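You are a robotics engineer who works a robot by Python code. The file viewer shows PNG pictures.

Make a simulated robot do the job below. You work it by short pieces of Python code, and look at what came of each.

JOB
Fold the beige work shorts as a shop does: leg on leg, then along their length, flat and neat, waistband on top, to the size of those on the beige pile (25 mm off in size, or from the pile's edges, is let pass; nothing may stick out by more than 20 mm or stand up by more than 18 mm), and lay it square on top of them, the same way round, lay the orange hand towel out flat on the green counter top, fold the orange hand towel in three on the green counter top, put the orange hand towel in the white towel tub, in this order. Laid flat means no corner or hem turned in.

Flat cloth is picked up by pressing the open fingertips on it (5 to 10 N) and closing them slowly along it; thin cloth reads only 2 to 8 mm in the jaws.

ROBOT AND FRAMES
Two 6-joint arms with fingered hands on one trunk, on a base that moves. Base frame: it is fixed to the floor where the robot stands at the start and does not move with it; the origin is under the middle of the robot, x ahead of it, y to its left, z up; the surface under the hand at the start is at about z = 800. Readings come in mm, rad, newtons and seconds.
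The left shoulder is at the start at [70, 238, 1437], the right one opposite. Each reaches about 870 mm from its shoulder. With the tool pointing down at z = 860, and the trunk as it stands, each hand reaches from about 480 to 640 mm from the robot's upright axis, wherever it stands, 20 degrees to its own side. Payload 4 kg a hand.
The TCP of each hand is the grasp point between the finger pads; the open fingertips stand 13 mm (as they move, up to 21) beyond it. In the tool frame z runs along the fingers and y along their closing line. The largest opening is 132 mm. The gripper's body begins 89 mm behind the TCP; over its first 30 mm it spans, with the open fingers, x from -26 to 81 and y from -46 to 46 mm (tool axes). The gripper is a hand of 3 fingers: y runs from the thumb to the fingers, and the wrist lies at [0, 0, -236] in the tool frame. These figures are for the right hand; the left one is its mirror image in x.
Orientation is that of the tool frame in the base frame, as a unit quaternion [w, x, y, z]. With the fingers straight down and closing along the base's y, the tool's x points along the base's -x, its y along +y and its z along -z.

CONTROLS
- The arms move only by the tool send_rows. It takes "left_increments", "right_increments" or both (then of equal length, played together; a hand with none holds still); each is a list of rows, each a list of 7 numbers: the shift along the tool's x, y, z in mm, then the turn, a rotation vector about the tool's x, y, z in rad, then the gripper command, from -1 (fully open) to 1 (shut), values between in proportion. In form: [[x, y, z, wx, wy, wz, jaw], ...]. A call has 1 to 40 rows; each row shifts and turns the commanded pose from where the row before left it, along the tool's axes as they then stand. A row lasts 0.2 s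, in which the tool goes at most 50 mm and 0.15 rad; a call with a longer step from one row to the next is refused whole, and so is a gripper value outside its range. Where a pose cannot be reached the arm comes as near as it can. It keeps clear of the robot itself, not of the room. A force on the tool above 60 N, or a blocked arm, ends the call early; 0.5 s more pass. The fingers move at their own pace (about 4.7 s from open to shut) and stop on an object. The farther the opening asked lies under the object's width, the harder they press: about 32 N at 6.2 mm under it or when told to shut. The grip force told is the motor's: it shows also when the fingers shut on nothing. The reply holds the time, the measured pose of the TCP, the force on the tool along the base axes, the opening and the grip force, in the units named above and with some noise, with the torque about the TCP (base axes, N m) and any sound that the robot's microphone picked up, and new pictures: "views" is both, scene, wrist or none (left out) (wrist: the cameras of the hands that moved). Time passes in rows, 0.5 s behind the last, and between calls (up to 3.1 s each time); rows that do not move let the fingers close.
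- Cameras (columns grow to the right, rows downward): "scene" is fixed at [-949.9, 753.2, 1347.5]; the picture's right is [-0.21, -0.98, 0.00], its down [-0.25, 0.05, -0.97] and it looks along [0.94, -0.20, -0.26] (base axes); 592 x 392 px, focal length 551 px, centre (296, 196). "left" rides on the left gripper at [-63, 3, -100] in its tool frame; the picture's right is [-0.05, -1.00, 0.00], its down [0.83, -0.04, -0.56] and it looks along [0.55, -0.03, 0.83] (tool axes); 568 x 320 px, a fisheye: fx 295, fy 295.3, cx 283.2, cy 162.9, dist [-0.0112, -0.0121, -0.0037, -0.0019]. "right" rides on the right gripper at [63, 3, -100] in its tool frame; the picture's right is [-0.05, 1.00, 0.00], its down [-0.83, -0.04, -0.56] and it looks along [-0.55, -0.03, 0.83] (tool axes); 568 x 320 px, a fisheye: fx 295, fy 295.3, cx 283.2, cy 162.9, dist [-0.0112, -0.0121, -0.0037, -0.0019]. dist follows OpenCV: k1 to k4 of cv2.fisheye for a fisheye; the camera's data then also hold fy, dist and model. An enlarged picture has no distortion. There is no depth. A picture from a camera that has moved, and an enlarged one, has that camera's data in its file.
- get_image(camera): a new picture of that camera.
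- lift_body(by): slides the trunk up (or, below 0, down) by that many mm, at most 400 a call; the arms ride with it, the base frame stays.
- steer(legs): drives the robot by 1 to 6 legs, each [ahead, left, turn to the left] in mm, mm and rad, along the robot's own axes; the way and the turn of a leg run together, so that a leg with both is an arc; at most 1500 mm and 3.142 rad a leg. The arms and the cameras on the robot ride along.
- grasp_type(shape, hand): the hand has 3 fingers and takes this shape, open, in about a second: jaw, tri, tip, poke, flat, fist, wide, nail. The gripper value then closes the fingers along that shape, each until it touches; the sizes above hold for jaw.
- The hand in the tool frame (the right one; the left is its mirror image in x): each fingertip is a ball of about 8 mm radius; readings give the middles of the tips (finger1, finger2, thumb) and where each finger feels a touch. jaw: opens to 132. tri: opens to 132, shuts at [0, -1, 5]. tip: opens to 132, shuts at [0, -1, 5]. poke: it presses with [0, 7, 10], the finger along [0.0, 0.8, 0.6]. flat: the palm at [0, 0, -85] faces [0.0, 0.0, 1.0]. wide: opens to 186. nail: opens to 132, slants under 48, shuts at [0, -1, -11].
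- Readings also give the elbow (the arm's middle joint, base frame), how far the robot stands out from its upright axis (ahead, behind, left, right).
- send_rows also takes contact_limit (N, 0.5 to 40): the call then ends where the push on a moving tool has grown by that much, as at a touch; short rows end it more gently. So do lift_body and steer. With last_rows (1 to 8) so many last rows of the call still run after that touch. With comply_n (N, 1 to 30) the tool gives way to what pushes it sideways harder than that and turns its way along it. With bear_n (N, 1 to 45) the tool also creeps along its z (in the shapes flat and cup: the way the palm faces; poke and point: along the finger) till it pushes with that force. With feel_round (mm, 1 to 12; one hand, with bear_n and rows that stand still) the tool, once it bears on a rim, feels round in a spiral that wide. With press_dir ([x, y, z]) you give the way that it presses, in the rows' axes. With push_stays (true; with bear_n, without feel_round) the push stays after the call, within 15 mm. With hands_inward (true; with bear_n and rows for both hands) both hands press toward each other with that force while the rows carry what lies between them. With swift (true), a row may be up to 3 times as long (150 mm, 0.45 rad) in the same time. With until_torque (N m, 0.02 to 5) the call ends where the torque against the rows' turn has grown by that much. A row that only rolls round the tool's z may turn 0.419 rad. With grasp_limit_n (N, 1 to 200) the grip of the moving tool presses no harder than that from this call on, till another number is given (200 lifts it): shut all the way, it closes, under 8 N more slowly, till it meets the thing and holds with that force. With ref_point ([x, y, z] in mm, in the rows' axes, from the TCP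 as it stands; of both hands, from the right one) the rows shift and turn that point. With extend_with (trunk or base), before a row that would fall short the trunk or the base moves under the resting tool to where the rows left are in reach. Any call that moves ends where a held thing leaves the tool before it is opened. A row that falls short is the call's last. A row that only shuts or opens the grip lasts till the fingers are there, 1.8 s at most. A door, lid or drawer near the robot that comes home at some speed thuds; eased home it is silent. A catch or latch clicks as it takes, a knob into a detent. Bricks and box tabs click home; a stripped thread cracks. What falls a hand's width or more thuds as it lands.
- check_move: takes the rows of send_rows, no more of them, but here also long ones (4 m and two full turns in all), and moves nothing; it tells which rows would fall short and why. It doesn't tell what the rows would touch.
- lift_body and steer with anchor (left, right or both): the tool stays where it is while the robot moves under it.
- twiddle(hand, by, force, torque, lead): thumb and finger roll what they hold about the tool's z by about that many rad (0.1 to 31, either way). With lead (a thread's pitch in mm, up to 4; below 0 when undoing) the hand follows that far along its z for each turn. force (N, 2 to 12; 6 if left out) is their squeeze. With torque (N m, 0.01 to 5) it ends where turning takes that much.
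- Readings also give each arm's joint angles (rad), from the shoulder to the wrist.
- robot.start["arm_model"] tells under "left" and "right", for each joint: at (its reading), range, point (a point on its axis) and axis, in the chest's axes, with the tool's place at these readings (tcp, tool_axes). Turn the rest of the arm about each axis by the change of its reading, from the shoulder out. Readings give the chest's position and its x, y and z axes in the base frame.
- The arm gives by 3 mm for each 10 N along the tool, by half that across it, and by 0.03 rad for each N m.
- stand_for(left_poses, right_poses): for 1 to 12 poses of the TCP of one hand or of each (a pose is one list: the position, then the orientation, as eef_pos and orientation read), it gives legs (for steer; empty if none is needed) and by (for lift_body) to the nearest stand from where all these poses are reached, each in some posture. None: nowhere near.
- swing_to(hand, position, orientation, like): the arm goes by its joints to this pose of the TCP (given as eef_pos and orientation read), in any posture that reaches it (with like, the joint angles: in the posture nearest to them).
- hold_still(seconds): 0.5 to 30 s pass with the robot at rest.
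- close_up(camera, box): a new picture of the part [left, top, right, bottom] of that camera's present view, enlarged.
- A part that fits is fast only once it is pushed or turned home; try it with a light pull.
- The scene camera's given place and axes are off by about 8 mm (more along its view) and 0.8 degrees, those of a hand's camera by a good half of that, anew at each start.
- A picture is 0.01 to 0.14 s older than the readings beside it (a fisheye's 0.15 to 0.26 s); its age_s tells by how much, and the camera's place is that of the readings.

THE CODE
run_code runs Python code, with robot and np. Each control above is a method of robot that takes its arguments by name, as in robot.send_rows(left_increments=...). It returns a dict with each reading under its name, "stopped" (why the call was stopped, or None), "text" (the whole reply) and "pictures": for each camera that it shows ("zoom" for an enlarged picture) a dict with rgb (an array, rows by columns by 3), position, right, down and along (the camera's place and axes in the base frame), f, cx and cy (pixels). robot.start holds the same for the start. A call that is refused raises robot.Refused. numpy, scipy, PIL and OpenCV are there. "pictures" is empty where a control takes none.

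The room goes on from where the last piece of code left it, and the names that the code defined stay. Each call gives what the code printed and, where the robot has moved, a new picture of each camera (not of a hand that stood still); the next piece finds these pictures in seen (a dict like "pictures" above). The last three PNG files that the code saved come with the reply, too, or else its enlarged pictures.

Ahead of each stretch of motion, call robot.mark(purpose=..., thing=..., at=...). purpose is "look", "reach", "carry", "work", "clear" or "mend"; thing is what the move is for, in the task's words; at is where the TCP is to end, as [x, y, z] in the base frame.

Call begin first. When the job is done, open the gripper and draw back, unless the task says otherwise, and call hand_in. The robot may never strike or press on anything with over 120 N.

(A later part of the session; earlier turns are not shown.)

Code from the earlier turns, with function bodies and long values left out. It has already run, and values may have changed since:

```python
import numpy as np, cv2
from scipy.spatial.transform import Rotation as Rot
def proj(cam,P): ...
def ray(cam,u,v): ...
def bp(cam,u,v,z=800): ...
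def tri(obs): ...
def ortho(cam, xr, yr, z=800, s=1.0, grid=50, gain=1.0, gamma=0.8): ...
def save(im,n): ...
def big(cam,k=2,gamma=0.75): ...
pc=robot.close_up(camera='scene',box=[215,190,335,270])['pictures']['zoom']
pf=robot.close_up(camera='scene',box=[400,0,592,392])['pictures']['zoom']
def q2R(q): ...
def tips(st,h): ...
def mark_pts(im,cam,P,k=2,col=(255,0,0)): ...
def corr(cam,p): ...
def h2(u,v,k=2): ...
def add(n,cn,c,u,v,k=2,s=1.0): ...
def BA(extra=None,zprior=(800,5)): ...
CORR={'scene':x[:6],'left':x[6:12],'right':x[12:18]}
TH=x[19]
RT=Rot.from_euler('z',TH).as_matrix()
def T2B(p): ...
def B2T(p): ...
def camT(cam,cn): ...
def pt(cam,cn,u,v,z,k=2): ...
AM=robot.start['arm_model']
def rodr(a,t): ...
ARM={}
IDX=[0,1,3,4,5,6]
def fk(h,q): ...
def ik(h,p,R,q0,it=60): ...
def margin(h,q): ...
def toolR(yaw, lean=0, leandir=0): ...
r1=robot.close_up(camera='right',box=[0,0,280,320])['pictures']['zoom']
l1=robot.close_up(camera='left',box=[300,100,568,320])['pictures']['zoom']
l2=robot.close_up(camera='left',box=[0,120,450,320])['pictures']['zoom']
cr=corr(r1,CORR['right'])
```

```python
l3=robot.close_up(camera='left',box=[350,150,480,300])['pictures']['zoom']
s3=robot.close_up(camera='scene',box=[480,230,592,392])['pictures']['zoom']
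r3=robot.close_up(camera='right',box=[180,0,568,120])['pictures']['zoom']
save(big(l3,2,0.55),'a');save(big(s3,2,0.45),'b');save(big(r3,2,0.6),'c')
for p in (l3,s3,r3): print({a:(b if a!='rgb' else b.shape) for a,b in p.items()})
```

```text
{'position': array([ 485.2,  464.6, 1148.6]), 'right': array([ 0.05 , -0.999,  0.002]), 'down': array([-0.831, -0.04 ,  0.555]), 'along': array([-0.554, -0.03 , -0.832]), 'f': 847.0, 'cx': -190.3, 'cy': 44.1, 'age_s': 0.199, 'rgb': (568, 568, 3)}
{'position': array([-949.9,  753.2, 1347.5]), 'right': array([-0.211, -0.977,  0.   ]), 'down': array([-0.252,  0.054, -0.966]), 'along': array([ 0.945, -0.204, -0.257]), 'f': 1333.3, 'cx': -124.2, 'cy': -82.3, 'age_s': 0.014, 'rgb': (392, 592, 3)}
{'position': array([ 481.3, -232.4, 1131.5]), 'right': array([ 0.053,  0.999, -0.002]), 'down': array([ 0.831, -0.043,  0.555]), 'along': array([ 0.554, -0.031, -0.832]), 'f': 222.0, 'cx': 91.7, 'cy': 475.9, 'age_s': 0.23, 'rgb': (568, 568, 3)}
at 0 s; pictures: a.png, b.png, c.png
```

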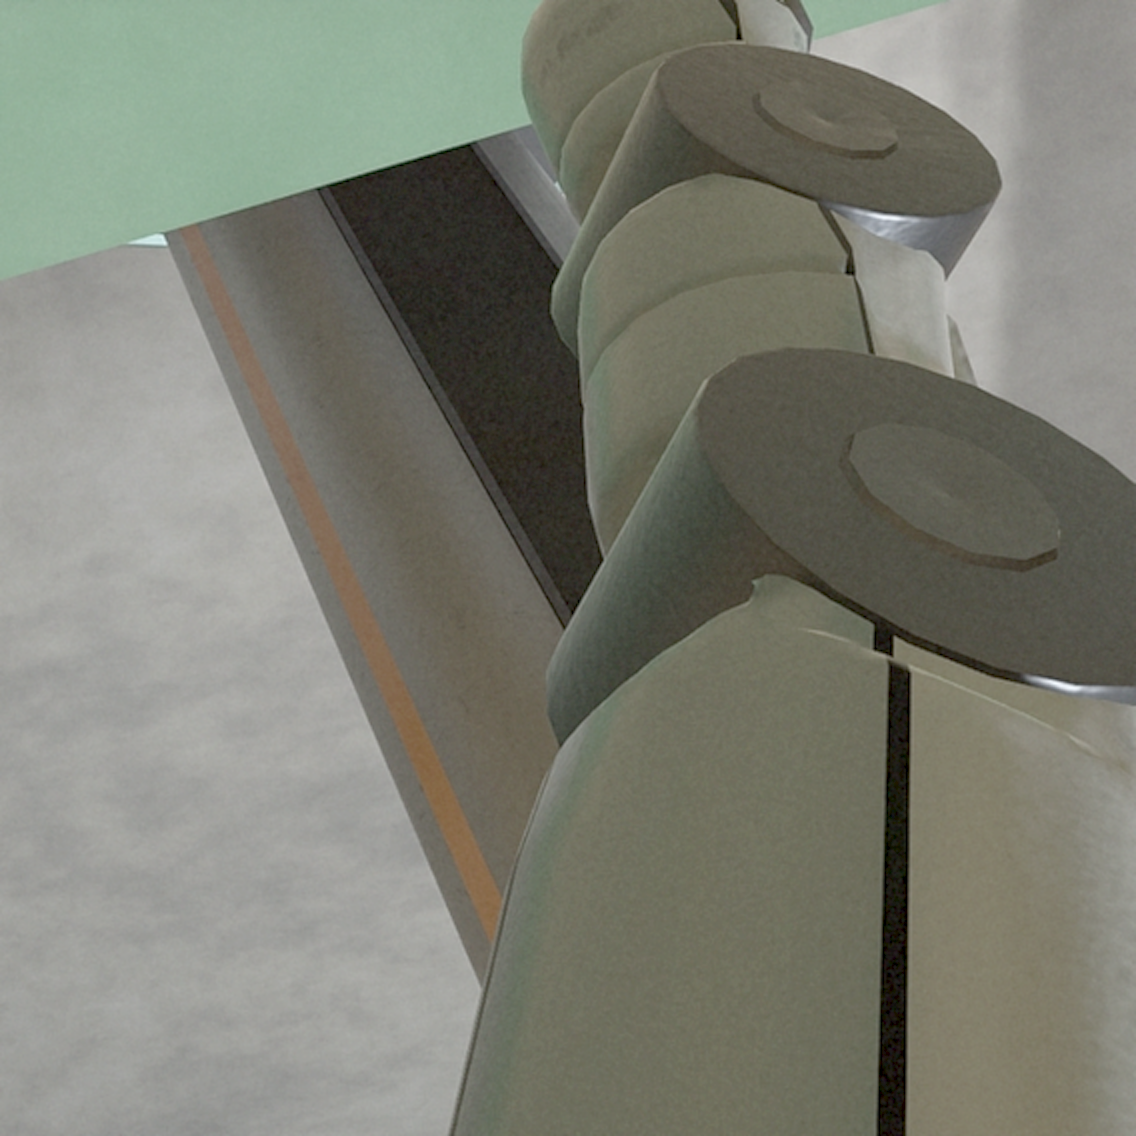

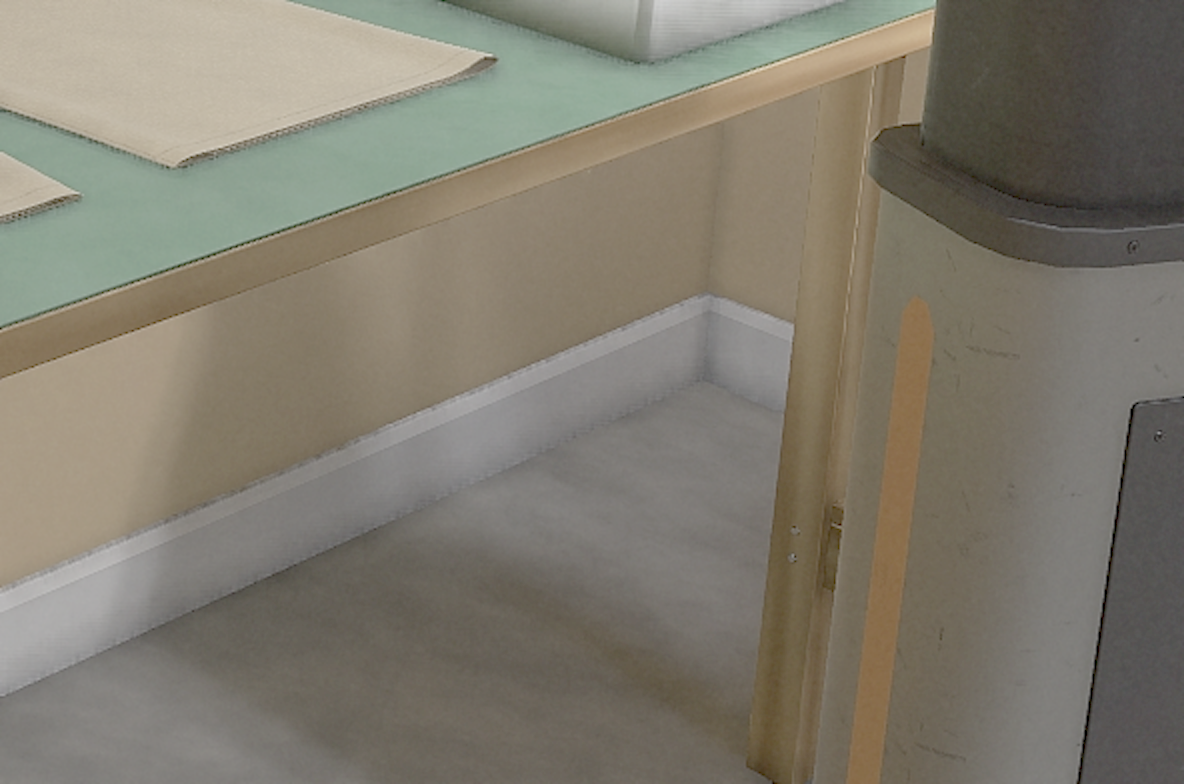

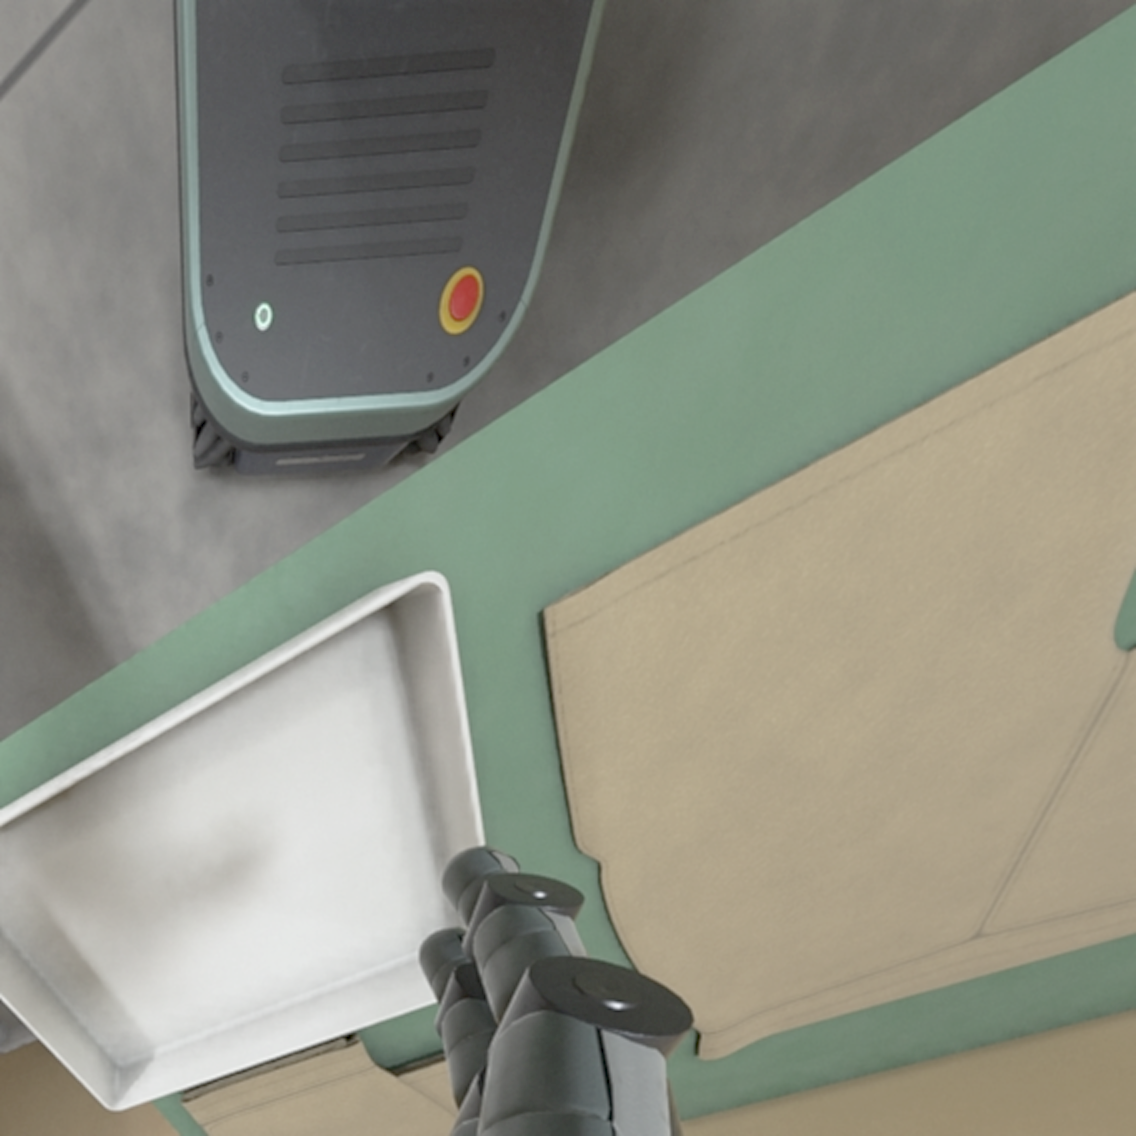

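```python
cl=corr(l3,CORR['left']); cs=corr(s3,CORR['scene'])
def line2(c,u,v):
    d=ray(c,*h2(u,v))[:2]; return c['position'][:2],d/np.linalg.norm(d)
def inter(a,b):
    t=np.linalg.solve(np.stack([a[1],-b[1]],1),b[0]-a[0]); return a[0]+t[0]*a[1]
print('stripe',inter(line2(cl,400,700),line2(cs,890,550)))
print('silh',inter(line2(cl,365,700),line2(cs,845,550)))
for u,v in [(440,400),(490,160)]:
    a=line2(cl,u,v); print([ (a[0]+a[1]*(x-a[0][0])/a[1][0]).round() for x in (-40,-60,-80)])
print('hemRo',pt(r3,'right',545,610,806),'notch',pt(r3,'right',579,848,805),'waistR',pt(r3,'right',697,1032,808),pt(r3,'right',702,1058,815),'Tj',pt(r3,'right',978,935,804),'crotch',pt(r3,'right',1128,650,803))
print(tri([(camT(r3,'right'),*h2(702,1058)),(camT(pc,'scene'),*h2(997,209))]))
save(ortho(camT(r3,'right'),(350,1000),(-330,150),z=805,s=1.5,grid=50,gamma=0.9),'a')
```

```text
stripe [-111.055  106.486]
silh [-107.252  123.92 ]
[array([-40.,  68.]), array([-60.,  53.]), array([-80.,  38.])]
[array([-40., -38.]), array([-60., -57.]), array([-80., -76.])]
hemRo [ 417.2 -217.   806. ] notch [ 586.4 -203.2  805. ] waistR [ 848.2 -107.9  808. ] [ 881.8 -106.5  815. ] Tj [831.9  96.9 804. ] crotch [603.5  96.  803. ]
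(array([897.649, -97.836, 808.567]), [2.452702552144295, 2.4527025521442076])
at 0 s; pictures: a.png
```

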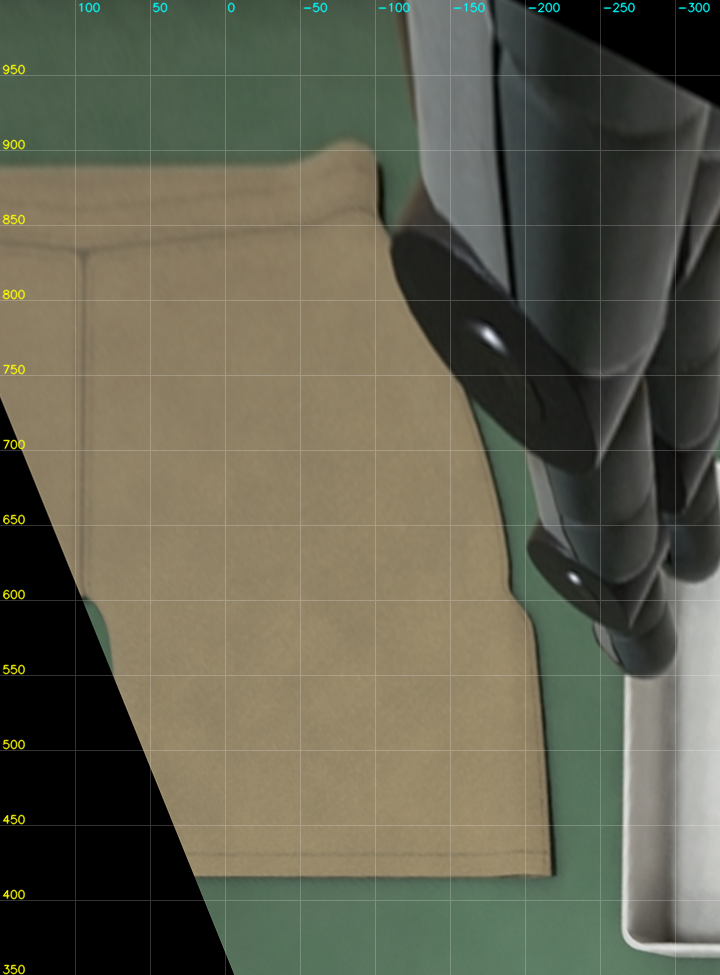

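```python
from scipy.interpolate import CubicSpline, PchipInterpolator
from scipy.spatial.transform import Slerp, RotationSpline
D=np.pi/180
ST=dict(robot.start); LOG=[]
def upd(r):
    for k,v in r.items():
        if k!='pictures': ST[k]=v
    return r
def pose(h): return B2T(ST[h+'_eef_pos']), RT.T@q2R(ST[h+'_orientation'])
def stand():
    x,y,a=ST['robot x, y, heading']; p=B2T([x,y,0]); return np.array([p[0],p[1],a-TH])
def rep(r=None):
    if r is not None: print('stopped:',r['stopped'])
    s=stand(); print('t',ST['clock'],'stand',s[:2].round(1),round(s[2]/D,1),'chest z',ST['chest position'][2])
    for h in ('left','right'):
        p,R=pose(h); print(h,p.round(1),'y',R[:,1].round(2),'z',R[:,2].round(2),'w',ST[h+'_grip_width'],'gf',ST[h+'_gripper_force'],'F',B2T(ST[h+'_wrist_force']).round(1),'q',np.round(ST[h+'_joint angles'],2))
def Rz(a): return Rot.from_euler('z',a).as_matrix()
def ikT(h,p,R,st,zc,q0=None):
    Rs=Rz(st[2]); pc_=Rs.T@(np.asarray(p,float)-[st[0],st[1],zc]); Rc=Rs.T@R
    sg=1 if h=='left' else -1
    best=None
    for q in ([q0] if q0 is not None else [[0.5,0.2,0,1.5,0,-1.8,0],[0.3,0.9,0,1.5,sg*1.0,-1.6,0],[0.5,0.2,0,1.5,0,-1.8,1.8],[0.5,0.2,0,1.5,0,-1.8,-1.8]]):
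        q,e=ik(h,pc_,Rc,q,50)
        if best is None or e<best[1]-0.5: best=(q,e)
        if e<0.5: break
    return best
def show(h,p,R,st,zc,lab=''):
    q,e=ikT(h,p,R,st,zc); print(lab,h,np.round(p),'err %.1f'%e,'marg %.2f'%margin(h,q),q.round(2))
for zc in (1370,1340,1310):
    print('chest',zc)
    s0=[230,-450,15*D]; s1=[285,-230,31*D]; s2=[285,82,31*D]
    show('left',[440,-205,812],toolR(-90*D),s0,zc,'B0')
    show('left',[470,-170,890],toolR(-90*D,10*D,-90*D),s0,zc,'B0up')
    show('left',[450,40,890],toolR(-90*D,20*D,-90*D),s1,zc,'B1')
    show('left',[445,40,940],toolR(-90*D,30*D,-90*D),s1,zc,'B1up')
    show('left',[440,395,820],toolR(-90*D,35*D,-90*D),s2,zc,'B2')
    show('right',[868,-85,812],toolR(90*D),s1,zc,'A0')
    show('right',[868,-85,880],toolR(90*D),s1,zc,'A0h')
    show('right',[866,-60,900],toolR(90*D,10*D,0),s1,zc,'A1')
    show('right',[868,277,820],toolR(90*D,10*D,0),s2,zc,'A2')
```

```text
chest 1370
B0 left [ 440 -205  812] err 0.0 marg 0.13 [-0.47 -0.27  0.    2.04 -0.24 -1.56 -1.95]
B0up left [ 470 -170  890] err 0.0 marg 0.09 [-0.29  0.07  0.    2.17  0.25 -1.91 -1.73]
B1 left [450  40 890] err 7.1 marg 0.00 [-0.27 -0.11  0.    2.12  0.21 -2.01 -2.06]
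B1up left [445  40 940] err 56.6 marg 0.00 [-0.19  0.09  0.    2.16  0.66 -2.01 -1.79]
B2 left [440 395 820] err 0.0 marg 0.19 [-0.15  0.22  0.    1.68  0.76 -1.82 -2.03]
A0 right [868 -85 812] err 0.0 marg 0.29 [ 0.58 -0.11  0.    0.85 -0.1  -1.43 -0.95]
A0h right [868 -85 880] err 0.0 marg 0.27 [ 0.55 -0.13  0.    1.12 -0.11 -1.67 -0.97]
A1 right [866 -60 900] err 0.0 marg 0.16 [ 0.47 -0.24  0.    1.26 -0.32 -1.6  -0.97]
A2 right [868 277 820] err 0.0 marg 0.17 [ 0.57 -0.23  0.    0.85 -0.31 -1.3  -0.85]
chest 1340
B0 left [ 440 -205  812] err 0.0 marg 0.09 [-0.48 -0.31  0.    2.14 -0.28 -1.64 -2.  ]
B0up left [ 470 -170  890] err 1.3 marg 0.00 [-0.26  0.08  0.    2.24  0.27 -2.01 -1.7 ]
B1 left [450  40 890] err 47.2 marg 0.00 [-0.25 -0.13  0.    2.2   0.2  -2.01 -2.04]
B1up left [445  40 940] err 87.1 marg 0.00 [-0.15  0.11  0.    2.24  0.74 -2.01 -1.69]
B2 left [440 395 820] err 0.0 marg 0.12 [-0.16  0.24  0.    1.78  0.8  -1.88 -1.96]
A0 right [868 -85 812] err 0.0 marg 0.28 [ 0.56 -0.12  0.    0.98 -0.1  -1.54 -0.96]
A0h right [868 -85 880] err 0.0 marg 0.25 [ 0.55 -0.14  0.    1.2  -0.12 -1.76 -0.98]
A1 right [866 -60 900] err 0.0 marg 0.15 [ 0.49 -0.25  0.    1.33 -0.33 -1.68 -0.99]
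A2 right [868 277 820] err 0.0 marg 0.16 [ 0.55 -0.25  0.    0.98 -0.32 -1.41 -0.88]
chest 1310
B0 left [ 440 -205  812] err 0.0 marg 0.04 [-0.48 -0.37  0.    2.23 -0.33 -1.71 -2.06]
B0up left [ 470 -170  890] err 41.7 marg 0.00 [-0.22  0.09  0.    2.31  0.31 -2.01 -1.66]
B1 left [450  40 890] err 93.2 marg 0.00 [-0.21 -0.13  0.    2.28  0.21 -2.01 -2.01]
B1up left [445  40 940] err 114.4 marg 0.00 [-0.1   0.15  0.    2.3   0.85 -2.01 -1.56]
B2 left [440 395 820] err 0.0 marg 0.07 [-0.16  0.27  0.    1.87  0.85 -1.94 -1.88]
A0 right [868 -85 812] err 0.0 marg 0.27 [ 0.55 -0.13  0.    1.09 -0.11 -1.64 -0.97]
A0h right [868 -85 880] err 0.0 marg 0.16 [ 0.57 -0.14  0.    1.27 -0.13 -1.84 -0.99]
A1 right [866 -60 900] err 0.0 marg 0.14 [ 0.51 -0.27  0.    1.39 -0.34 -1.76 -1.01]
A2 right [868 277 820] err 0.0 marg 0.14 [ 0.54 -0.26  0.    1.09 -0.33 -1.5  -0.91]
at 0 s; pictures: none, as the robot has not moved
```

```python
def tR(yaw,lu=0,lv=0):
    # degrees; yaw of tool y; fingers lean toward +u by lu, toward +v by lv
    return toolR(yaw*D,np.hypot(lu,lv)*D,np.arctan2(lv,lu))
def bestlean(h,p,yaw,lu,lv,st,zc,mm=0.1):
    q0=ikT(h,p,tR(yaw,lu,lv),st,zc)[0]
    c=sorted([(a*a+b*b,a,b) for a in range(-40,41,5) for b in range(-40,41,5)])
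    for _,a,b in c:
        q,e=ikT(h,p,tR(yaw,lu+a,lv+b),st,zc,q0)
        if e<0.5 and margin(h,q)>mm and q[3]>0.45: return (lu+a,lv+b,q.round(2))
for zc in (1400,1380):
    print('chest',zc)
    s0=[230,-450,15*D]; s1=[285,-230,31*D]; s2=[285,82,31*D]
    print('B0',bestlean('left',[440,-205,812],-90,0,0,s0,zc))
    print('B0up',bestlean('left',[470,-170,890],-90,0,-10,s0,zc))
    print('B1',bestlean('left',[450,40,890],-90,0,-20,s1,zc))
    print('B1up',bestlean('left',[445,40,940],-90,0,-20,s1,zc))
    print('B2',bestlean('left',[440,395,820],-90,0,-35,s2,zc))
    print('A0',bestlean('right',[868,-85,808],90,0,0,s1,zc))
    print('A1',bestlean('right',[866,-60,900],90,0,-10,s1,zc))
    print('A2',bestlean('right',[868,277,820],90,0,-20,s2,zc))
```

```text
chest 1400
B0 (0, 0, array([-0.46, -0.23,  0.  ,  1.94, -0.21, -1.47, -1.92]))
B0up (0, -10, array([-0.3 ,  0.06,  0.  ,  2.08,  0.23, -1.82, -1.76]))
B1 (0, -15, array([-0.32, -0.19,  0.  ,  2.07,  0.04, -1.9 , -2.15]))
B1up (10, -20, array([-0.39,  0.02,  0.  ,  2.26,  0.43, -1.88, -1.98]))
B2 (0, -35, array([-0.13,  0.19,  0.  ,  1.57,  0.72, -1.75, -2.1 ]))
A0 (0, 0, array([ 0.64, -0.11,  0.  ,  0.63, -0.09, -1.28, -0.94]))
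A1 (0, -10, array([ 0.73, -0.21,  0.  ,  0.74, -0.29, -1.6 , -0.87]))
A2 None
chest 1380
B0 (0, 0, array([-0.47, -0.26,  0.  ,  2.01, -0.23, -1.53, -1.94]))
B0up (0, -10, array([-0.29,  0.07,  0.  ,  2.14,  0.24, -1.88, -1.74]))
B1 (5, -20, array([-0.33, -0.06,  0.  ,  2.13,  0.3 , -1.9 , -2.04]))
B1up (10, -30, array([-0.33,  0.22,  0.  ,  2.21,  0.8 , -1.87, -1.8 ]))
B2 (0, -35, array([-0.15,  0.21,  0.  ,  1.64,  0.74, -1.8 , -2.05]))
A0 (0, 0, array([ 0.6 , -0.11,  0.  ,  0.77, -0.09, -1.37, -0.95]))
A1 (0, -10, array([ 0.72, -0.22,  0.  ,  0.83, -0.3 , -1.67, -0.89]))
A2 (10, -5, array([ 0.67, -0.25,  0.  ,  0.64, -0.39, -1.26, -0.77]))
at 0 s; pictures: none, as the robot has not moved
```

```python
def leg_to(t,s=None):
    s=stand() if s is None else s
    d=Rz(s[2]).T@np.array([t[0]-s[0],t[1]-s[1],0]); a=t[2]-s[2]
    if abs(a)>1e-4: d=Rz(-a/2)@d*(a/2)/np.sin(a/2)
    return [float(d[0]),float(d[1]),float(a)]
def mark(purpose,thing,at): robot.mark(purpose=purpose,thing=thing,at=[float(v) for v in T2B(at)])
def drive(*ts,**kw):
    s=stand(); legs=[]
    for t in ts: legs.append(leg_to(t,s)); s=t
    r=upd(robot.steer(legs=legs,**kw)); rep(r); return r
JAW={'left':-1.0,'right':-1.0}
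def jw(w): return float(np.clip(1-2*w/132.,-1,1))
def path(h,wps,n=None,speed=32.,rs=0.11,start=None):
    # wps: list of (pos,R); smooth path from the present pose, eased at both ends
    p0,R0=pose(h) if start is None else start
    P=np.array([p0]+[np.asarray(w[0],float) for w in wps]); Rs=[R0]
    for w in wps: Rs.append(Rs[-1] if w[1] is None else w[1])
    Rr=Rot.from_matrix(np.array(Rs))
    seg=np.maximum(np.linalg.norm(np.diff(P,axis=0),axis=1)/speed,(Rr[:-1].inv()*Rr[1:]).magnitude()/rs)+1e-3
    t=np.r_[0,np.cumsum(seg)]
    return dict(t=t,f=PchipInterpolator(t,P) if len(t)>2 else (lambda s:P[0]+np.outer(s/t[-1],P[1]-P[0])),r=Slerp(t,Rr))
def ease(n):
    k=min(3,max(1,n//3)); w=np.ones(n)
    for i in range(k): w[i]=w[-1-i]=(i+1)/(k+1)
    return np.r_[0,np.cumsum(w)]/w.sum()
def rows_from(P,Rm,jaws):
    out=[]
    for i in range(1,len(P)):
        d=Rm[i-1].T@(P[i]-P[i-1]); w=Rot.from_matrix(Rm[i-1].T@Rm[i]).as_rotvec()
        out.append([*map(float,d),*map(float,w),float(jaws[i-1])])
    return out
def plan(left=None,right=None,jl=None,jr=None,speed=32.,rs=0.11,n=None,sync=False):
    W={h:w for h,w in (('left',left),('right',right)) if w is not None}
    PP={h:path(h,w,speed=speed,rs=rs) for h,w in W.items()}
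    if sync and len(W)==2:
        seg=np.maximum(np.diff(PP['left']['t']),np.diff(PP['right']['t'])); tt=np.r_[0,np.cumsum(seg)]
    else: tt=None
    Tm=tt[-1] if tt is not None else max(p['t'][-1] for p in PP.values())
    if n is None: n=max(2,int(np.ceil(Tm))+(3 if Tm>5 else 1))
    while True:
        e=ease(n); out={}; tr={}
        for h,p in PP.items():
            s=e*p['t'][-1] if tt is None else np.interp(e*tt[-1],tt,p['t'])
            s=np.clip(s,0,p['t'][-1]); P=p['f'](s); Rm=p['r'](s).as_matrix()
            j={'left':jl,'right':jr}[h]; j=JAW[h] if j is None else j
            out[h]=rows_from(P,Rm,[j]*n); tr[h]=(P,Rm)
        A=np.vstack([np.array(v) for v in out.values()])
        if np.linalg.norm(A[:,:3],axis=1).max()<49 and np.linalg.norm(A[:,3:6],axis=1).max()<0.148: break
        n+=1
    return out,tr
def simcheck(tr):
    ok=True
    for h,(P,Rm) in tr.items():
        q=np.array(ST[h+'_joint angles']); worst=0; mm=9; qs=[]
        for p,R in zip(P,Rm):
            q,e=ikT(h,p,R,stand(),ST['chest position'][2],q); worst=max(worst,e); mm=min(mm,margin(h,q)); qs.append(q)
        print(h,'rows',len(P)-1,'worst err %.1f'%worst,'min marg %.2f'%mm,'max dq %.2f'%np.abs(np.diff(qs,axis=0)).max(),'end q',q.round(2))
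        ok&=worst<3
    return ok
def send(out,**kw):
    n=len(next(iter(out.values()))); r=None
    for i in range(0,n,40):
        r=upd(robot.send_rows(**{h+'_increments':v[i:i+40] for h,v in out.items()},**kw))
        for h,v in out.items(): JAW[h]=v[i:i+40][-1][6]
        if r['stopped']: break
    LOG.append(r['text']); return r
def go(left=None,right=None,jl=None,jr=None,speed=32.,rs=0.11,n=None,sync=False,dry=False,force=False,**kw):
    out,tr=plan(left,right,jl,jr,speed,rs,n,sync)
    ok=simcheck(tr)
    if dry or (not ok and not force):
        c=robot.check_move(**{h+'_increments':v[:40] for h,v in out.items()}); print(c['text'][:700])
        if not dry: raise RuntimeError('path not reachable in model; nothing moved')
        return
    r=send(out,**kw); rep(r); return r
mark('reach','beige work shorts',[440,-205,812])
r=upd(robot.lift_body(by=-55)); rep(r)
r=drive([230,-450,15*D]); print(r['text'])
```

```text
stopped: None
t 1.3 stand [ 2.3 -3.5] -24.8 chest z 1382.3
left [577.3 242.5 993.4] y [ 0.42  0.91 -0.  ] z [-0. -0. -1.] w 131.9 gf 0.1 F [ 0.   0.  -0.1] q [ 0.04  0.94  0.    1.8   0.96 -1.74  1.76]
right [ 395.  -442.7  976.8] y [ 0.42  0.91 -0.  ] z [-0. -0. -1.] w 131.9 gf 0.1 F [-0.4 -0.1  0.1] q [ 0.47  0.    0.    1.53 -0.   -2.   -1.57]
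stopped: None
t 4.4 stand [ 222.2 -443.2] 12.5 chest z 1382.3
left [529.1  99.5 992.6] y [-0.22  0.98 -0.  ] z [ 0. -0. -1.] w 131.9 gf 0.1 F [ 0.1 -0.  -0.2] q [ 0.04  0.94  0.    1.8   0.96 -1.74  1.76]
right [ 802.9 -554.9  976.7] y [-0.22  0.98 -0.  ] z [-0. -0. -1.] w 131.9 gf 0.0 F [-0.3 -0.4  0. ] q [ 0.47  0.    0.    1.53 -0.   -2.   -1.57]
clock: 4.4
left_eef_pos: [438.8, 312.0, 992.6]
left_orientation: [0.001, -0.322, 0.947, -0.002]
left_wrist_force: [0.1, 0.0, -0.2]
left_moment: [0.01, 0.02, 0.01]
left_grip_width: 131.9
left_gripper_force: 0.1
left_shape: jaw
left_fingertips: [[-12.5, 74.3, 5.2], [12.1, 74.1, 5.2], [0.3, -75.1, 5.0]]
left_joint angles: [0.038, 0.935, 0.0, 1.801, 0.956, -1.742, 1.756]
left_elbow: [170.0, 146.0, 1194.0]
right_eef_pos: [961.5, -167.6, 976.7]
right_orientation: [0.0, -0.322, 0.947, -0.002]
right_wrist_force: [-0.1, -0.5, 0.0]
right_moment: [0.09, -0.01, 0.0]
right_grip_width: 131.9
right_gripper_force: 0.0
right_shape: jaw
right_fingertips: [[12.3, 73.7, 5.5], [-11.9, 73.7, 5.6], [0.1, -74.6, 3.7]]
right_joint angles: [0.471, 0.0, 0.0, 1.527, -0.002, -1.997, -1.571]
right_elbow: [724.0, -353.0, 1111.0]
trunk travel left (down, up): [-828.0, 112.0]
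robot x, y, heading: [387.4, -309.4, 0.65]
stands out: [580.0, 270.0, 570.0, 320.0]
chest position: [387.2, -308.6, 1382.3]
chest axes: [[0.7923, 0.6102, -0.0016], [-0.6102, 0.7923, -0.0024], [-0.0002, 0.0028, 1.0]]
at 4 s; pictures: scene, right, left
```

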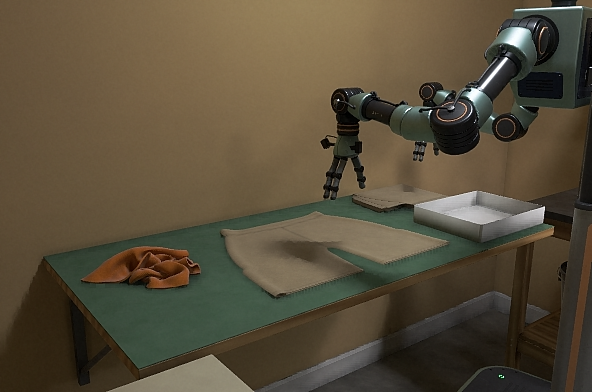

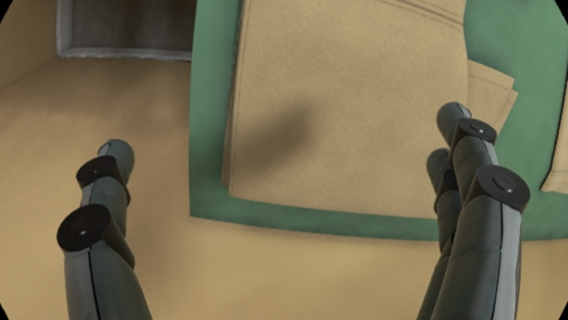

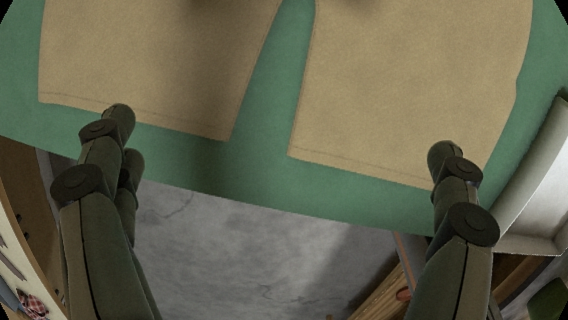

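```python
def cu(cam,box): return robot.close_up(camera=cam,box=box)['pictures']['zoom']
r4=cu('right',[190,0,540,230]); l4=cu('left',[20,0,548,200])
save(ortho(camT(r4,'right'),(600,1050),(-680,-200),z=828,s=2,grid=50,gamma=0.9),'a')
save(ortho(camT(seen['left'],'left'),(300,700),(-330,450),z=804,s=1.5,grid=50,gamma=0.9),'b')
save(big(r4,2,0.9),'c')
print({a:(b if a!='rgb' else b.shape) for a,b in r4.items()})
R4f=seen['right']; L4f=seen['left']
```

```text
{'position': array([ 909.3, -202. , 1077.3]), 'right': array([-0.567,  0.824, -0.005]), 'down': array([0.684, 0.474, 0.555]), 'along': array([ 0.459,  0.311, -0.832]), 'f': 296.3, 'cx': 109.5, 'cy': 380.0, 'age_s': 0.207, 'rgb': (568, 568, 3)}
at 4 s; pictures: a.png, b.png, c.png
```

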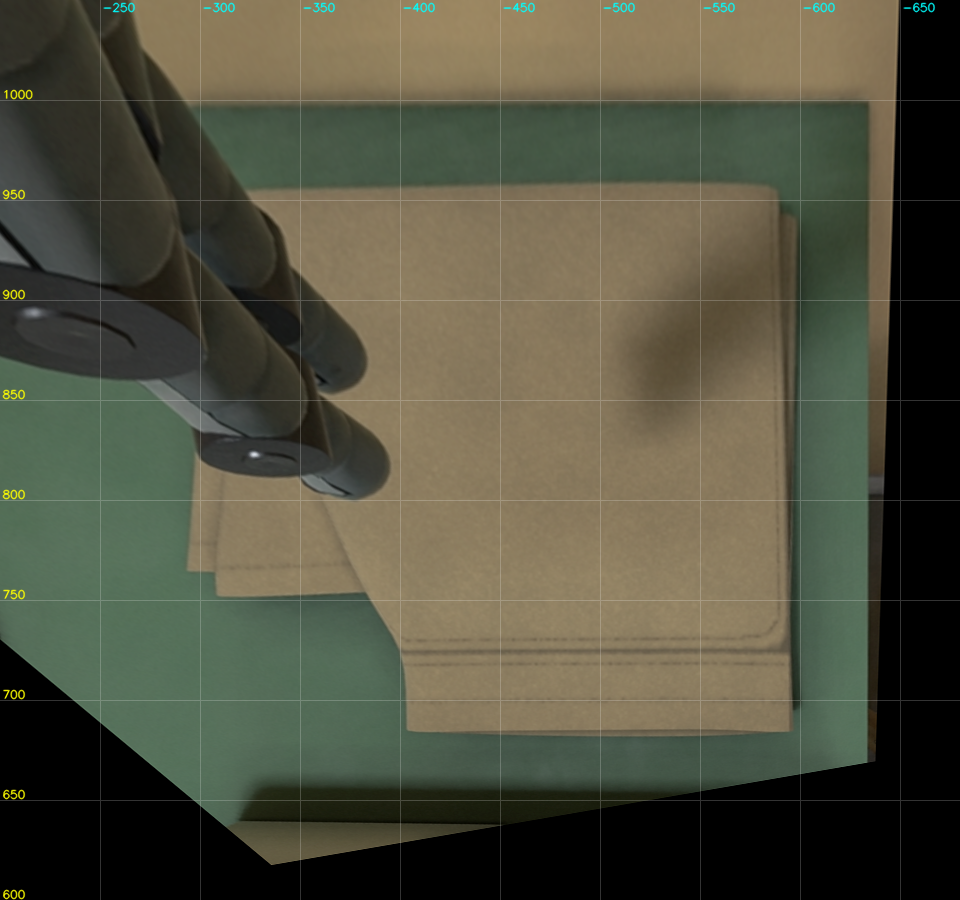

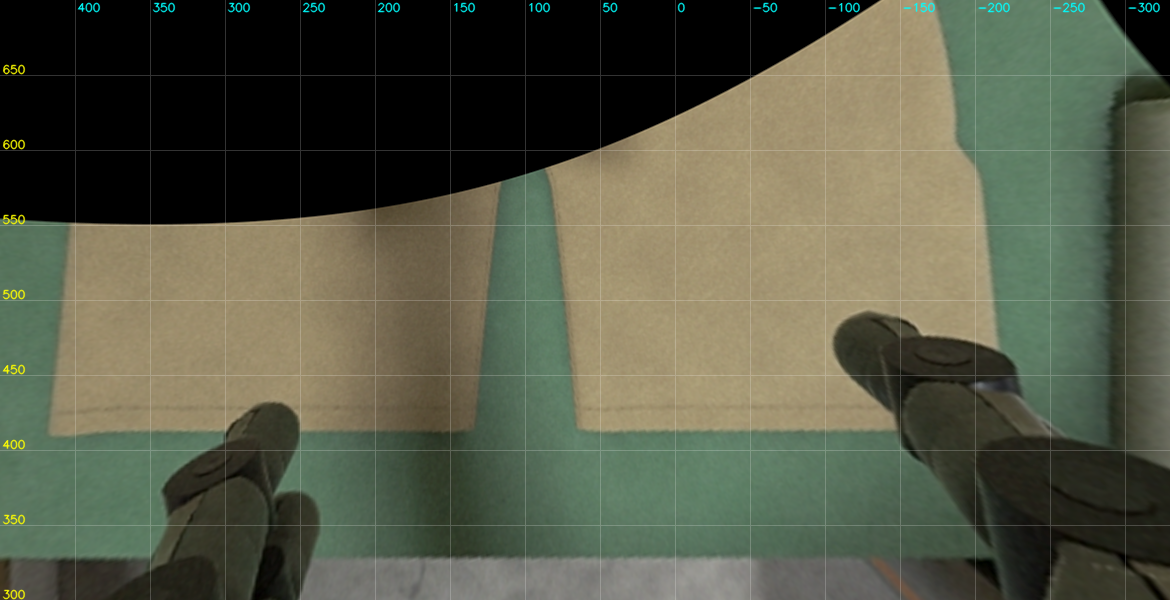

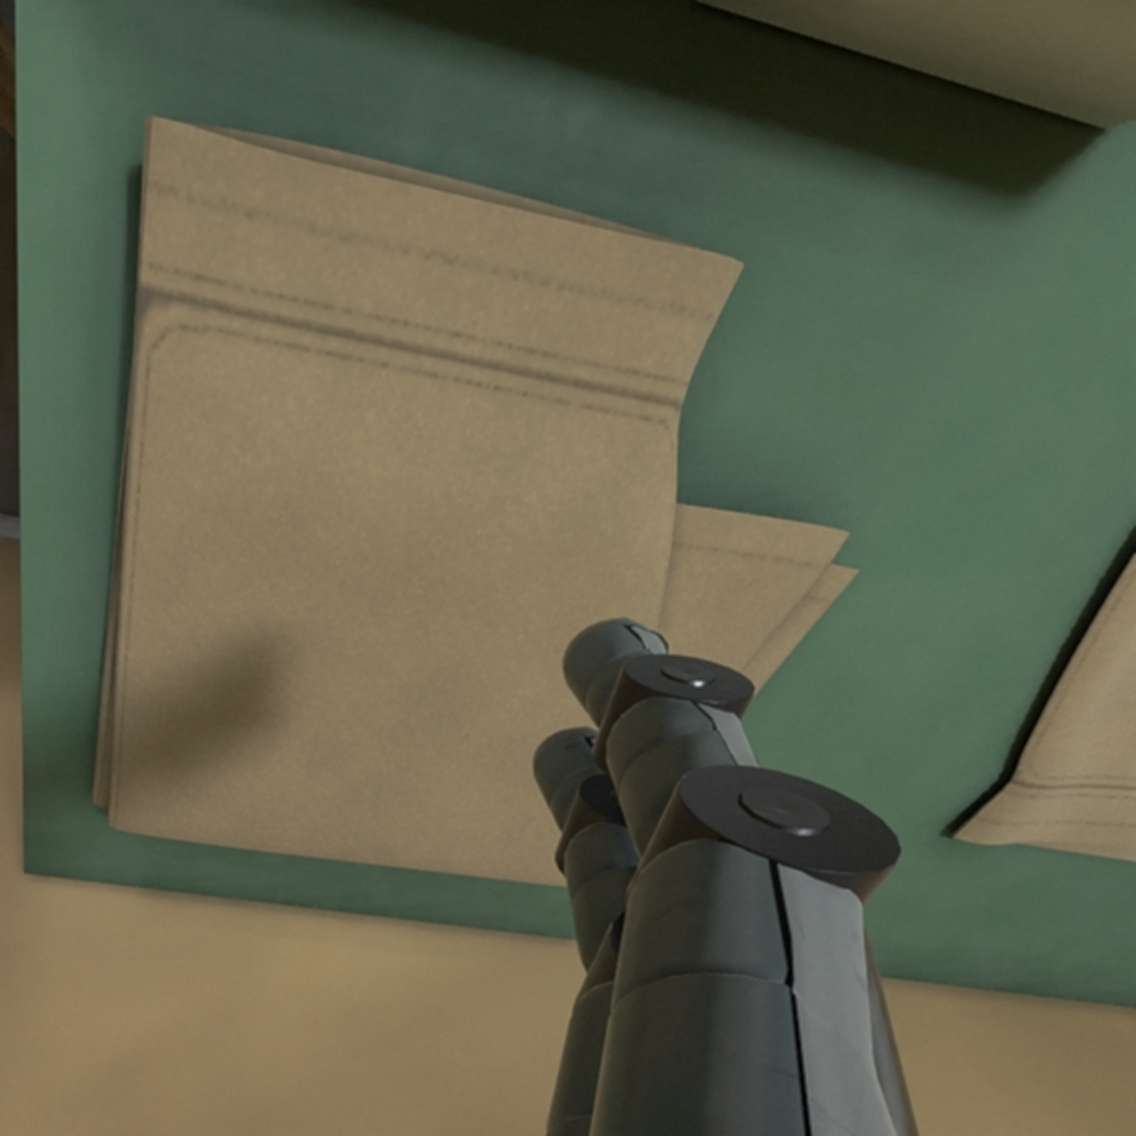

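```python
mark('reach','beige work shorts',[441,-201,832])
r=go(left=[([490,-60,960],tR(5)),([445,-195,880],tR(-82)),([441,-201,838],tR(-90))],jl=jw(42),views='wrist')
print(ST['left_fingertips'])
```

```text
left rows 34 worst err 1.5 min marg 0.00 max dq 0.16 end q [-0.48 -0.25  0.    2.09 -0.22 -1.6  -1.91]
stopped: None
t 11.0 stand [ 222.5 -443.6] 12.5 chest z 1382.3
left [ 456.1 -171.1  915. ] y [ 0.5  -0.87 -0.  ] z [-0.  0. -1.] w 42.3 gf 0.0 F [-0.1  0.3 -0.1] q [-0.38 -0.16  0.    2.29 -0.16 -1.9  -1.38]
right [ 804.7 -557.3  975.6] y [-0.22  0.98  0.  ] z [-0.  0. -1.] w 131.9 gf 0.1 F [-0.2 -0.4  0. ] q [ 0.47  0.    0.    1.52 -0.   -2.   -1.57]
[[-12.1, 28.9, 4.5], [11.9, 28.5, 4.9], [0.1, -30.4, 3.9]]
at 11 s; pictures: scene, left
```

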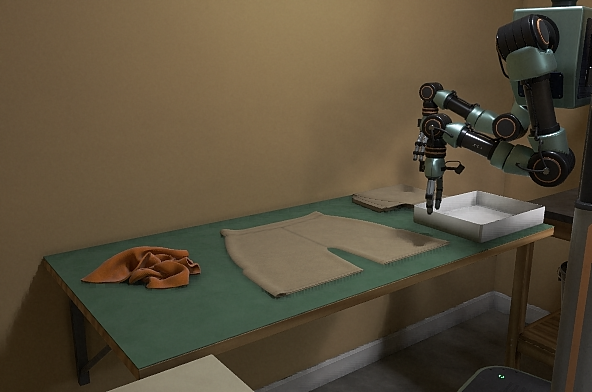

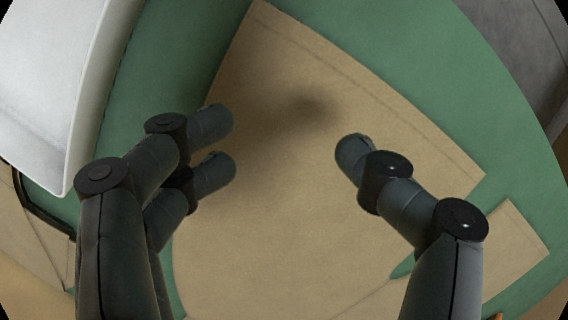

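```python
print(r['text']); print([k for k in r])
```

```text
clock: 11.0
left_eef_pos: [485.8, 35.7, 915.0]
left_orientation: [-0.001, 0.888, 0.46, -0.002]
left_wrist_force: [-0.2, 0.2, -0.1]
left_moment: [-0.03, -0.04, 0.0]
left_grip_width: 42.3
left_gripper_force: 0.0
left_shape: jaw
left_fingertips: [[-12.1, 28.9, 4.5], [11.9, 28.5, 4.9], [0.1, -30.4, 3.9]]
left_joint angles: [-0.375, -0.162, 0.0, 2.286, -0.164, -1.902, -1.384]
left_elbow: [260.0, -176.0, 1077.0]
left hand out of reach, approached as far as the arm can: row 28 (row 28: the arm would meet the robot's body; short by 5.0 mm and 0.035 rad)
right_eef_pos: [964.1, -169.0, 975.6]
right_orientation: [-0.001, -0.322, 0.947, 0.0]
right_wrist_force: [0.0, -0.4, 0.0]
right_moment: [0.06, -0.01, 0.0]
right_grip_width: 131.9
right_gripper_force: 0.1
right_shape: jaw
right_fingertips: [[12.3, 73.7, 5.5], [-11.9, 73.7, 5.6], [0.1, -74.6, 3.7]]
right_joint angles: [0.473, 0.0, 0.0, 1.522, -0.002, -1.995, -1.571]
right_elbow: [725.0, -353.0, 1111.0]
left joints allow a turn about the tool's z of: [1.571, -4.363]
trunk travel left (down, up): [-828.0, 112.0]
robot x, y, heading: [387.8, -309.6, 0.65]
stands out: [580.0, 270.0, 300.0, 320.0]
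chest position: [389.9, -311.3, 1382.3]
chest axes: [[0.7923, 0.6102, -0.0018], [-0.6102, 0.7923, 0.0002], [0.0016, 0.0009, 1.0]]
['stopped', 'text', 'clock', 'left_eef_pos', 'left_orientation', 'left_wrist_force', 'left_moment', 'left_grip_width', 'left_gripper_force', 'left_shape', 'left_fingertips', 'left_joint angles', 'left_elbow', 'left hand out of reach, approached as far as the arm can', 'right_eef_pos', 'right_orientation', 'right_wrist_force', 'right_moment', 'right_grip_width', 'right_gripper_force', 'right_shape', 'right_fingertips', 'right_joint angles', 'right_elbow', "left joints allow a turn about the tool's z of", 'trunk travel left (down, up)', 'robot x, y, heading', 'stands out', 'chest position', 'chest axes', 'pictures']
at 11 s; pictures: none, as the robot has not moved
```

```python
def chk1(h,p,R):
    p0,R0=pose(h); rows=rows_from([p0,np.array(p,float)],[R0,R],[JAW[h]])
    c=robot.check_move(**{h+'_increments':rows}); return c
for p,R in [([441,-201,812],tR(-90)),([441,-170,812],tR(-90)),([441,-150,812],tR(-90)),([480,-170,812],tR(-90)),([500,-190,812],tR(-90)),([441,-201,812],tR(-90,0,-8)),([441,-201,812],tR(-90,-10,0))]:
    c=chk1('left',p,R); q,e=ikT('left',p,R,stand(),1382); print(p,q.round(2),c['text'][:400])
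print(c)
```

```text
[441, -201, 812] [-0.47 -0.22  0.    2.01 -0.2  -1.53 -1.88] left hand would fall short: row 1 (row 1: the arm would meet the robot's body; short by 104.0 mm and 0.506 rad; the last pose is in reach with the trunk moved by 100.0 mm; with extend_with the robot looks for a place from which the rows are in reach)
left fingertips at the last pose, as now bent (base frame): [[486.0, -29.0, 807.0], [508.0, -19.0, 807.0], [472.0, 30.0, 808.0]]
[441, -170, 812] [-0.44 -0.08  0.    2.   -0.07 -1.56 -1.82] every row is in reach
left fingertips at the last pose, as now bent (base frame): [[473.0, -1.0, 807.0], [495.0, 9.0, 807.0], [459.0, 58.0, 808.0]]
[441, -150, 812] [-0.43  0.01  0.    2.    0.01 -1.57 -1.78] every row is in reach
left fingertips at the last pose, as now bent (base frame): [[465.0, 17.0, 807.0], [486.0, 27.0, 807.0], [451.0, 76.0, 808.0]]
[480, -170, 812] [-0.32 -0.1   0.    1.92 -0.1  -1.59 -1.82] every row is in reach
left fingertips at the last pose, as now bent (base frame): [[508.0, 15.0, 807.0], [530.0, 26.0, 807.0], [495.0, 74.0, 808.0]]
[500, -190, 812] [-0.28 -0.19  0.    1.87 -0.18 -1.59 -1.85] left hand would fall short: row 1 (row 1: the arm would meet the robot's body; short by 106.0 mm and 0.506 rad; the last pose is in reach with the trunk moved by 50.0 mm; with extend_with the robot looks for a place from which the rows are in reach)
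left fingertips at the last pose, as now bent (base frame): [[535.0, 6.0, 807.0], [557.0, 16.0, 807.0], [521.0, 64.0, 808.0]]
[441, -201, 812] [-0.44 -0.07  0.    2.    0.07 -1.59 -1.82] every row is in reach
left fingertips at the last pose, as now bent (base frame): [[486.0, -29.0, 811.0], [508.0, -19.0, 811.0], [472.0, 29.0, 804.0]]
[441, -201, 812] [-0.34 -0.23  0.    1.9  -0.27 -1.72 -1.87] left hand would fall short: row 1 (row 1: the arm would meet the robot's body; short by 100.0 mm and 0.524 rad; the last pose is in reach with the trunk moved by 100.0 mm; with extend_with the robot looks for a place from which the rows are in reach)
left fingertips at the last pose, as now bent (base frame): [[485.0, -29.0, 809.0], [507.0, -19.0, 805.0], [472.0, 29.0, 808.0]]
{'stopped': None, 'text': "left hand would fall short: row 1 (row 1: the arm would meet the robot's body; short by 100.0 mm and 0.524 rad; the last pose is in reach with the trunk moved by 100.0 mm; with extend_with the robot looks for a place from which the rows are in reach)\nleft fingertips at the last pose, as now bent (base frame): [[485.0, -29.0, 809.0], [507.0, -19.0, 805.0], [472.0, 29.0, 808.0]]", 'left hand would fall short': "row 1 (row 1: the arm would meet the robot's body; short by 100.0 mm and 0.524 rad; the last pose is in reach with the trunk moved by 100.0 mm; with extend_with the robot looks for a place from which the rows are in reach)", 'left fingertips at the last pose, as now bent (base frame)': [[485.0, -29.0, 809.0], [507.0, -19.0, 805.0], [472.0, 29.0, 808.0]], 'pictures': {}}
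at 11 s; pictures: scene
```

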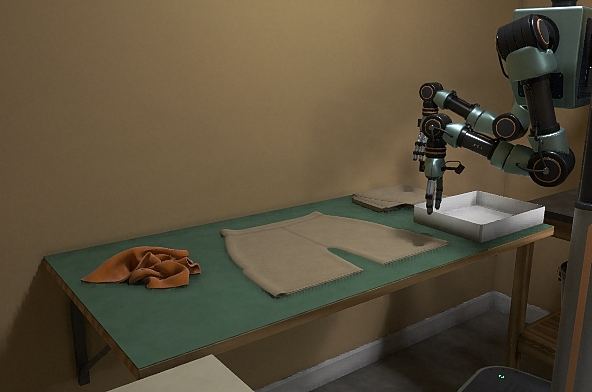

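```python
def fkT(h,q,st=None,zc=None):
    st=stand() if st is None else st; zc=ST['chest position'][2] if zc is None else zc
    p,R,_,_=fk(h,np.array(q,float)); Rs=Rz(st[2]); return Rs@p+[st[0],st[1],zc],Rs@R
def chkq(h,q,m=6):
    q0=np.array(ST[h+'_joint angles']); PP=[fkT(h,q0+(np.array(q)-q0)*s) for s in np.linspace(0,1,m+1)]
    c=robot.check_move(**{h+'_increments':rows_from([a[0] for a in PP],[a[1] for a in PP],[JAW[h]]*m)}); return c['text'].split('\n')[0]
for j1,j4 in [(-0.5,2.0),(-0.2,2.0),(0.0,1.8),(0.2,1.6),(0.4,1.2),(0.6,0.8),(0.9,0.8)]:
    res=[]
    for j2 in (-0.08,-0.12,-0.16,-0.2,-0.25,-0.3,-0.36):
        t=chkq('left',[j1,j2,0,j4,0,-1.4,-1.5],3); res.append('ok' if 'every row' in t else 'X')
    print(j1,j4,res)
```

```text
-0.5 2.0 ['ok', 'ok', 'X', 'X', 'X', 'X', 'X']
-0.2 2.0 ['ok', 'ok', 'ok', 'X', 'X', 'X', 'X']
0.0 1.8 ['ok', 'ok', 'ok', 'X', 'X', 'X', 'X']
0.2 1.6 ['ok', 'ok', 'ok', 'X', 'X', 'X', 'X']
0.4 1.2 ['ok', 'ok', 'ok', 'X', 'X', 'X', 'X']
0.6 0.8 ['ok', 'ok', 'ok', 'X', 'X', 'X', 'X']
0.9 0.8 ['ok', 'ok', 'ok', 'X', 'X', 'X', 'X']
at 11 s; pictures: scene
```

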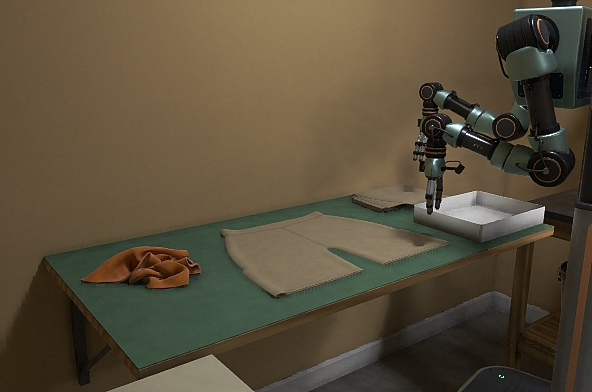

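```python
for h in ARM: ARM[h]['rng'][1,0]=-0.15
def go(left=None,right=None,jl=None,jr=None,speed=32.,rs=0.11,n=None,sync=False,dry=False,force=False,**kw):
    out,tr=plan(left,right,jl,jr,speed,rs,n,sync)
    simcheck(tr)
    c=robot.check_move(**{h+'_increments':v[:40] for h,v in out.items()})
    ok='fall short' not in c['text']
    if dry or not ok: print(c['text'][:900])
    if dry: return
    if not ok and not force: raise RuntimeError('path not reachable; nothing moved')
    r=send(out,**kw); rep(r); extra(r); return r
def extra(r):
    base=('clock','_eef_pos','_orientation','_wrist_force','_moment','_grip_width','_gripper_force','_shape','_fingertips','_joint angles','_elbow','trunk travel','robot x','stands out','chest ','joints allow')
    for l in r['text'].split('\n'):
        if not any(b in l.split(':')[0] for b in base): print('  >>',l)
mark('reach','beige work shorts',[441,-201,830])
drive([222,-480,12.5*D])
r=go(left=[([441,-201,830],tR(-90))],jl=jw(42),speed=25)
```

```text
stopped: None
t 12.5 stand [ 220.6 -477.2] 12.8 chest z 1382.3
left [ 455.4 -208.2  915.4] y [ 0.5  -0.87 -0.  ] z [-0.  0. -1.] w 42.3 gf 0.1 F [0.3 0.4 0.1] q [-0.38 -0.16  0.    2.29 -0.16 -1.9  -1.38]
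right [ 803.7 -594.5  975.3] y [-0.22  0.98  0.  ] z [-0.  0. -1.] w 131.9 gf 0.0 F [-0.2 -0.6  0.3] q [ 0.47  0.    0.    1.52 -0.   -2.   -1.57]
left rows 6 worst err 21.8 min marg 0.00 max dq 0.11 end q [-0.44 -0.08  0.    2.05 -0.07 -1.62 -1.83]
stopped: None
t 14.8 stand [ 220.6 -477. ] 12.8 chest z 1382.3
left [ 440.8 -200.   829.6] y [ 0. -1. -0.] z [ 0.  0. -1.] w 42.3 gf 0.0 F [ 0.5  0.1 -0.1] q [-0.44 -0.06  0.    2.07 -0.06 -1.62 -1.82]
right [ 803.9 -592.4  975.7] y [-0.22  0.98 -0.  ] z [-0. -0. -1.] w 131.9 gf 0.2 F [ 0.1 -0.4  0.5] q [ 0.47  0.    0.    1.52 -0.   -2.   -1.57]
at 15 s; pictures: scene, right, left
```

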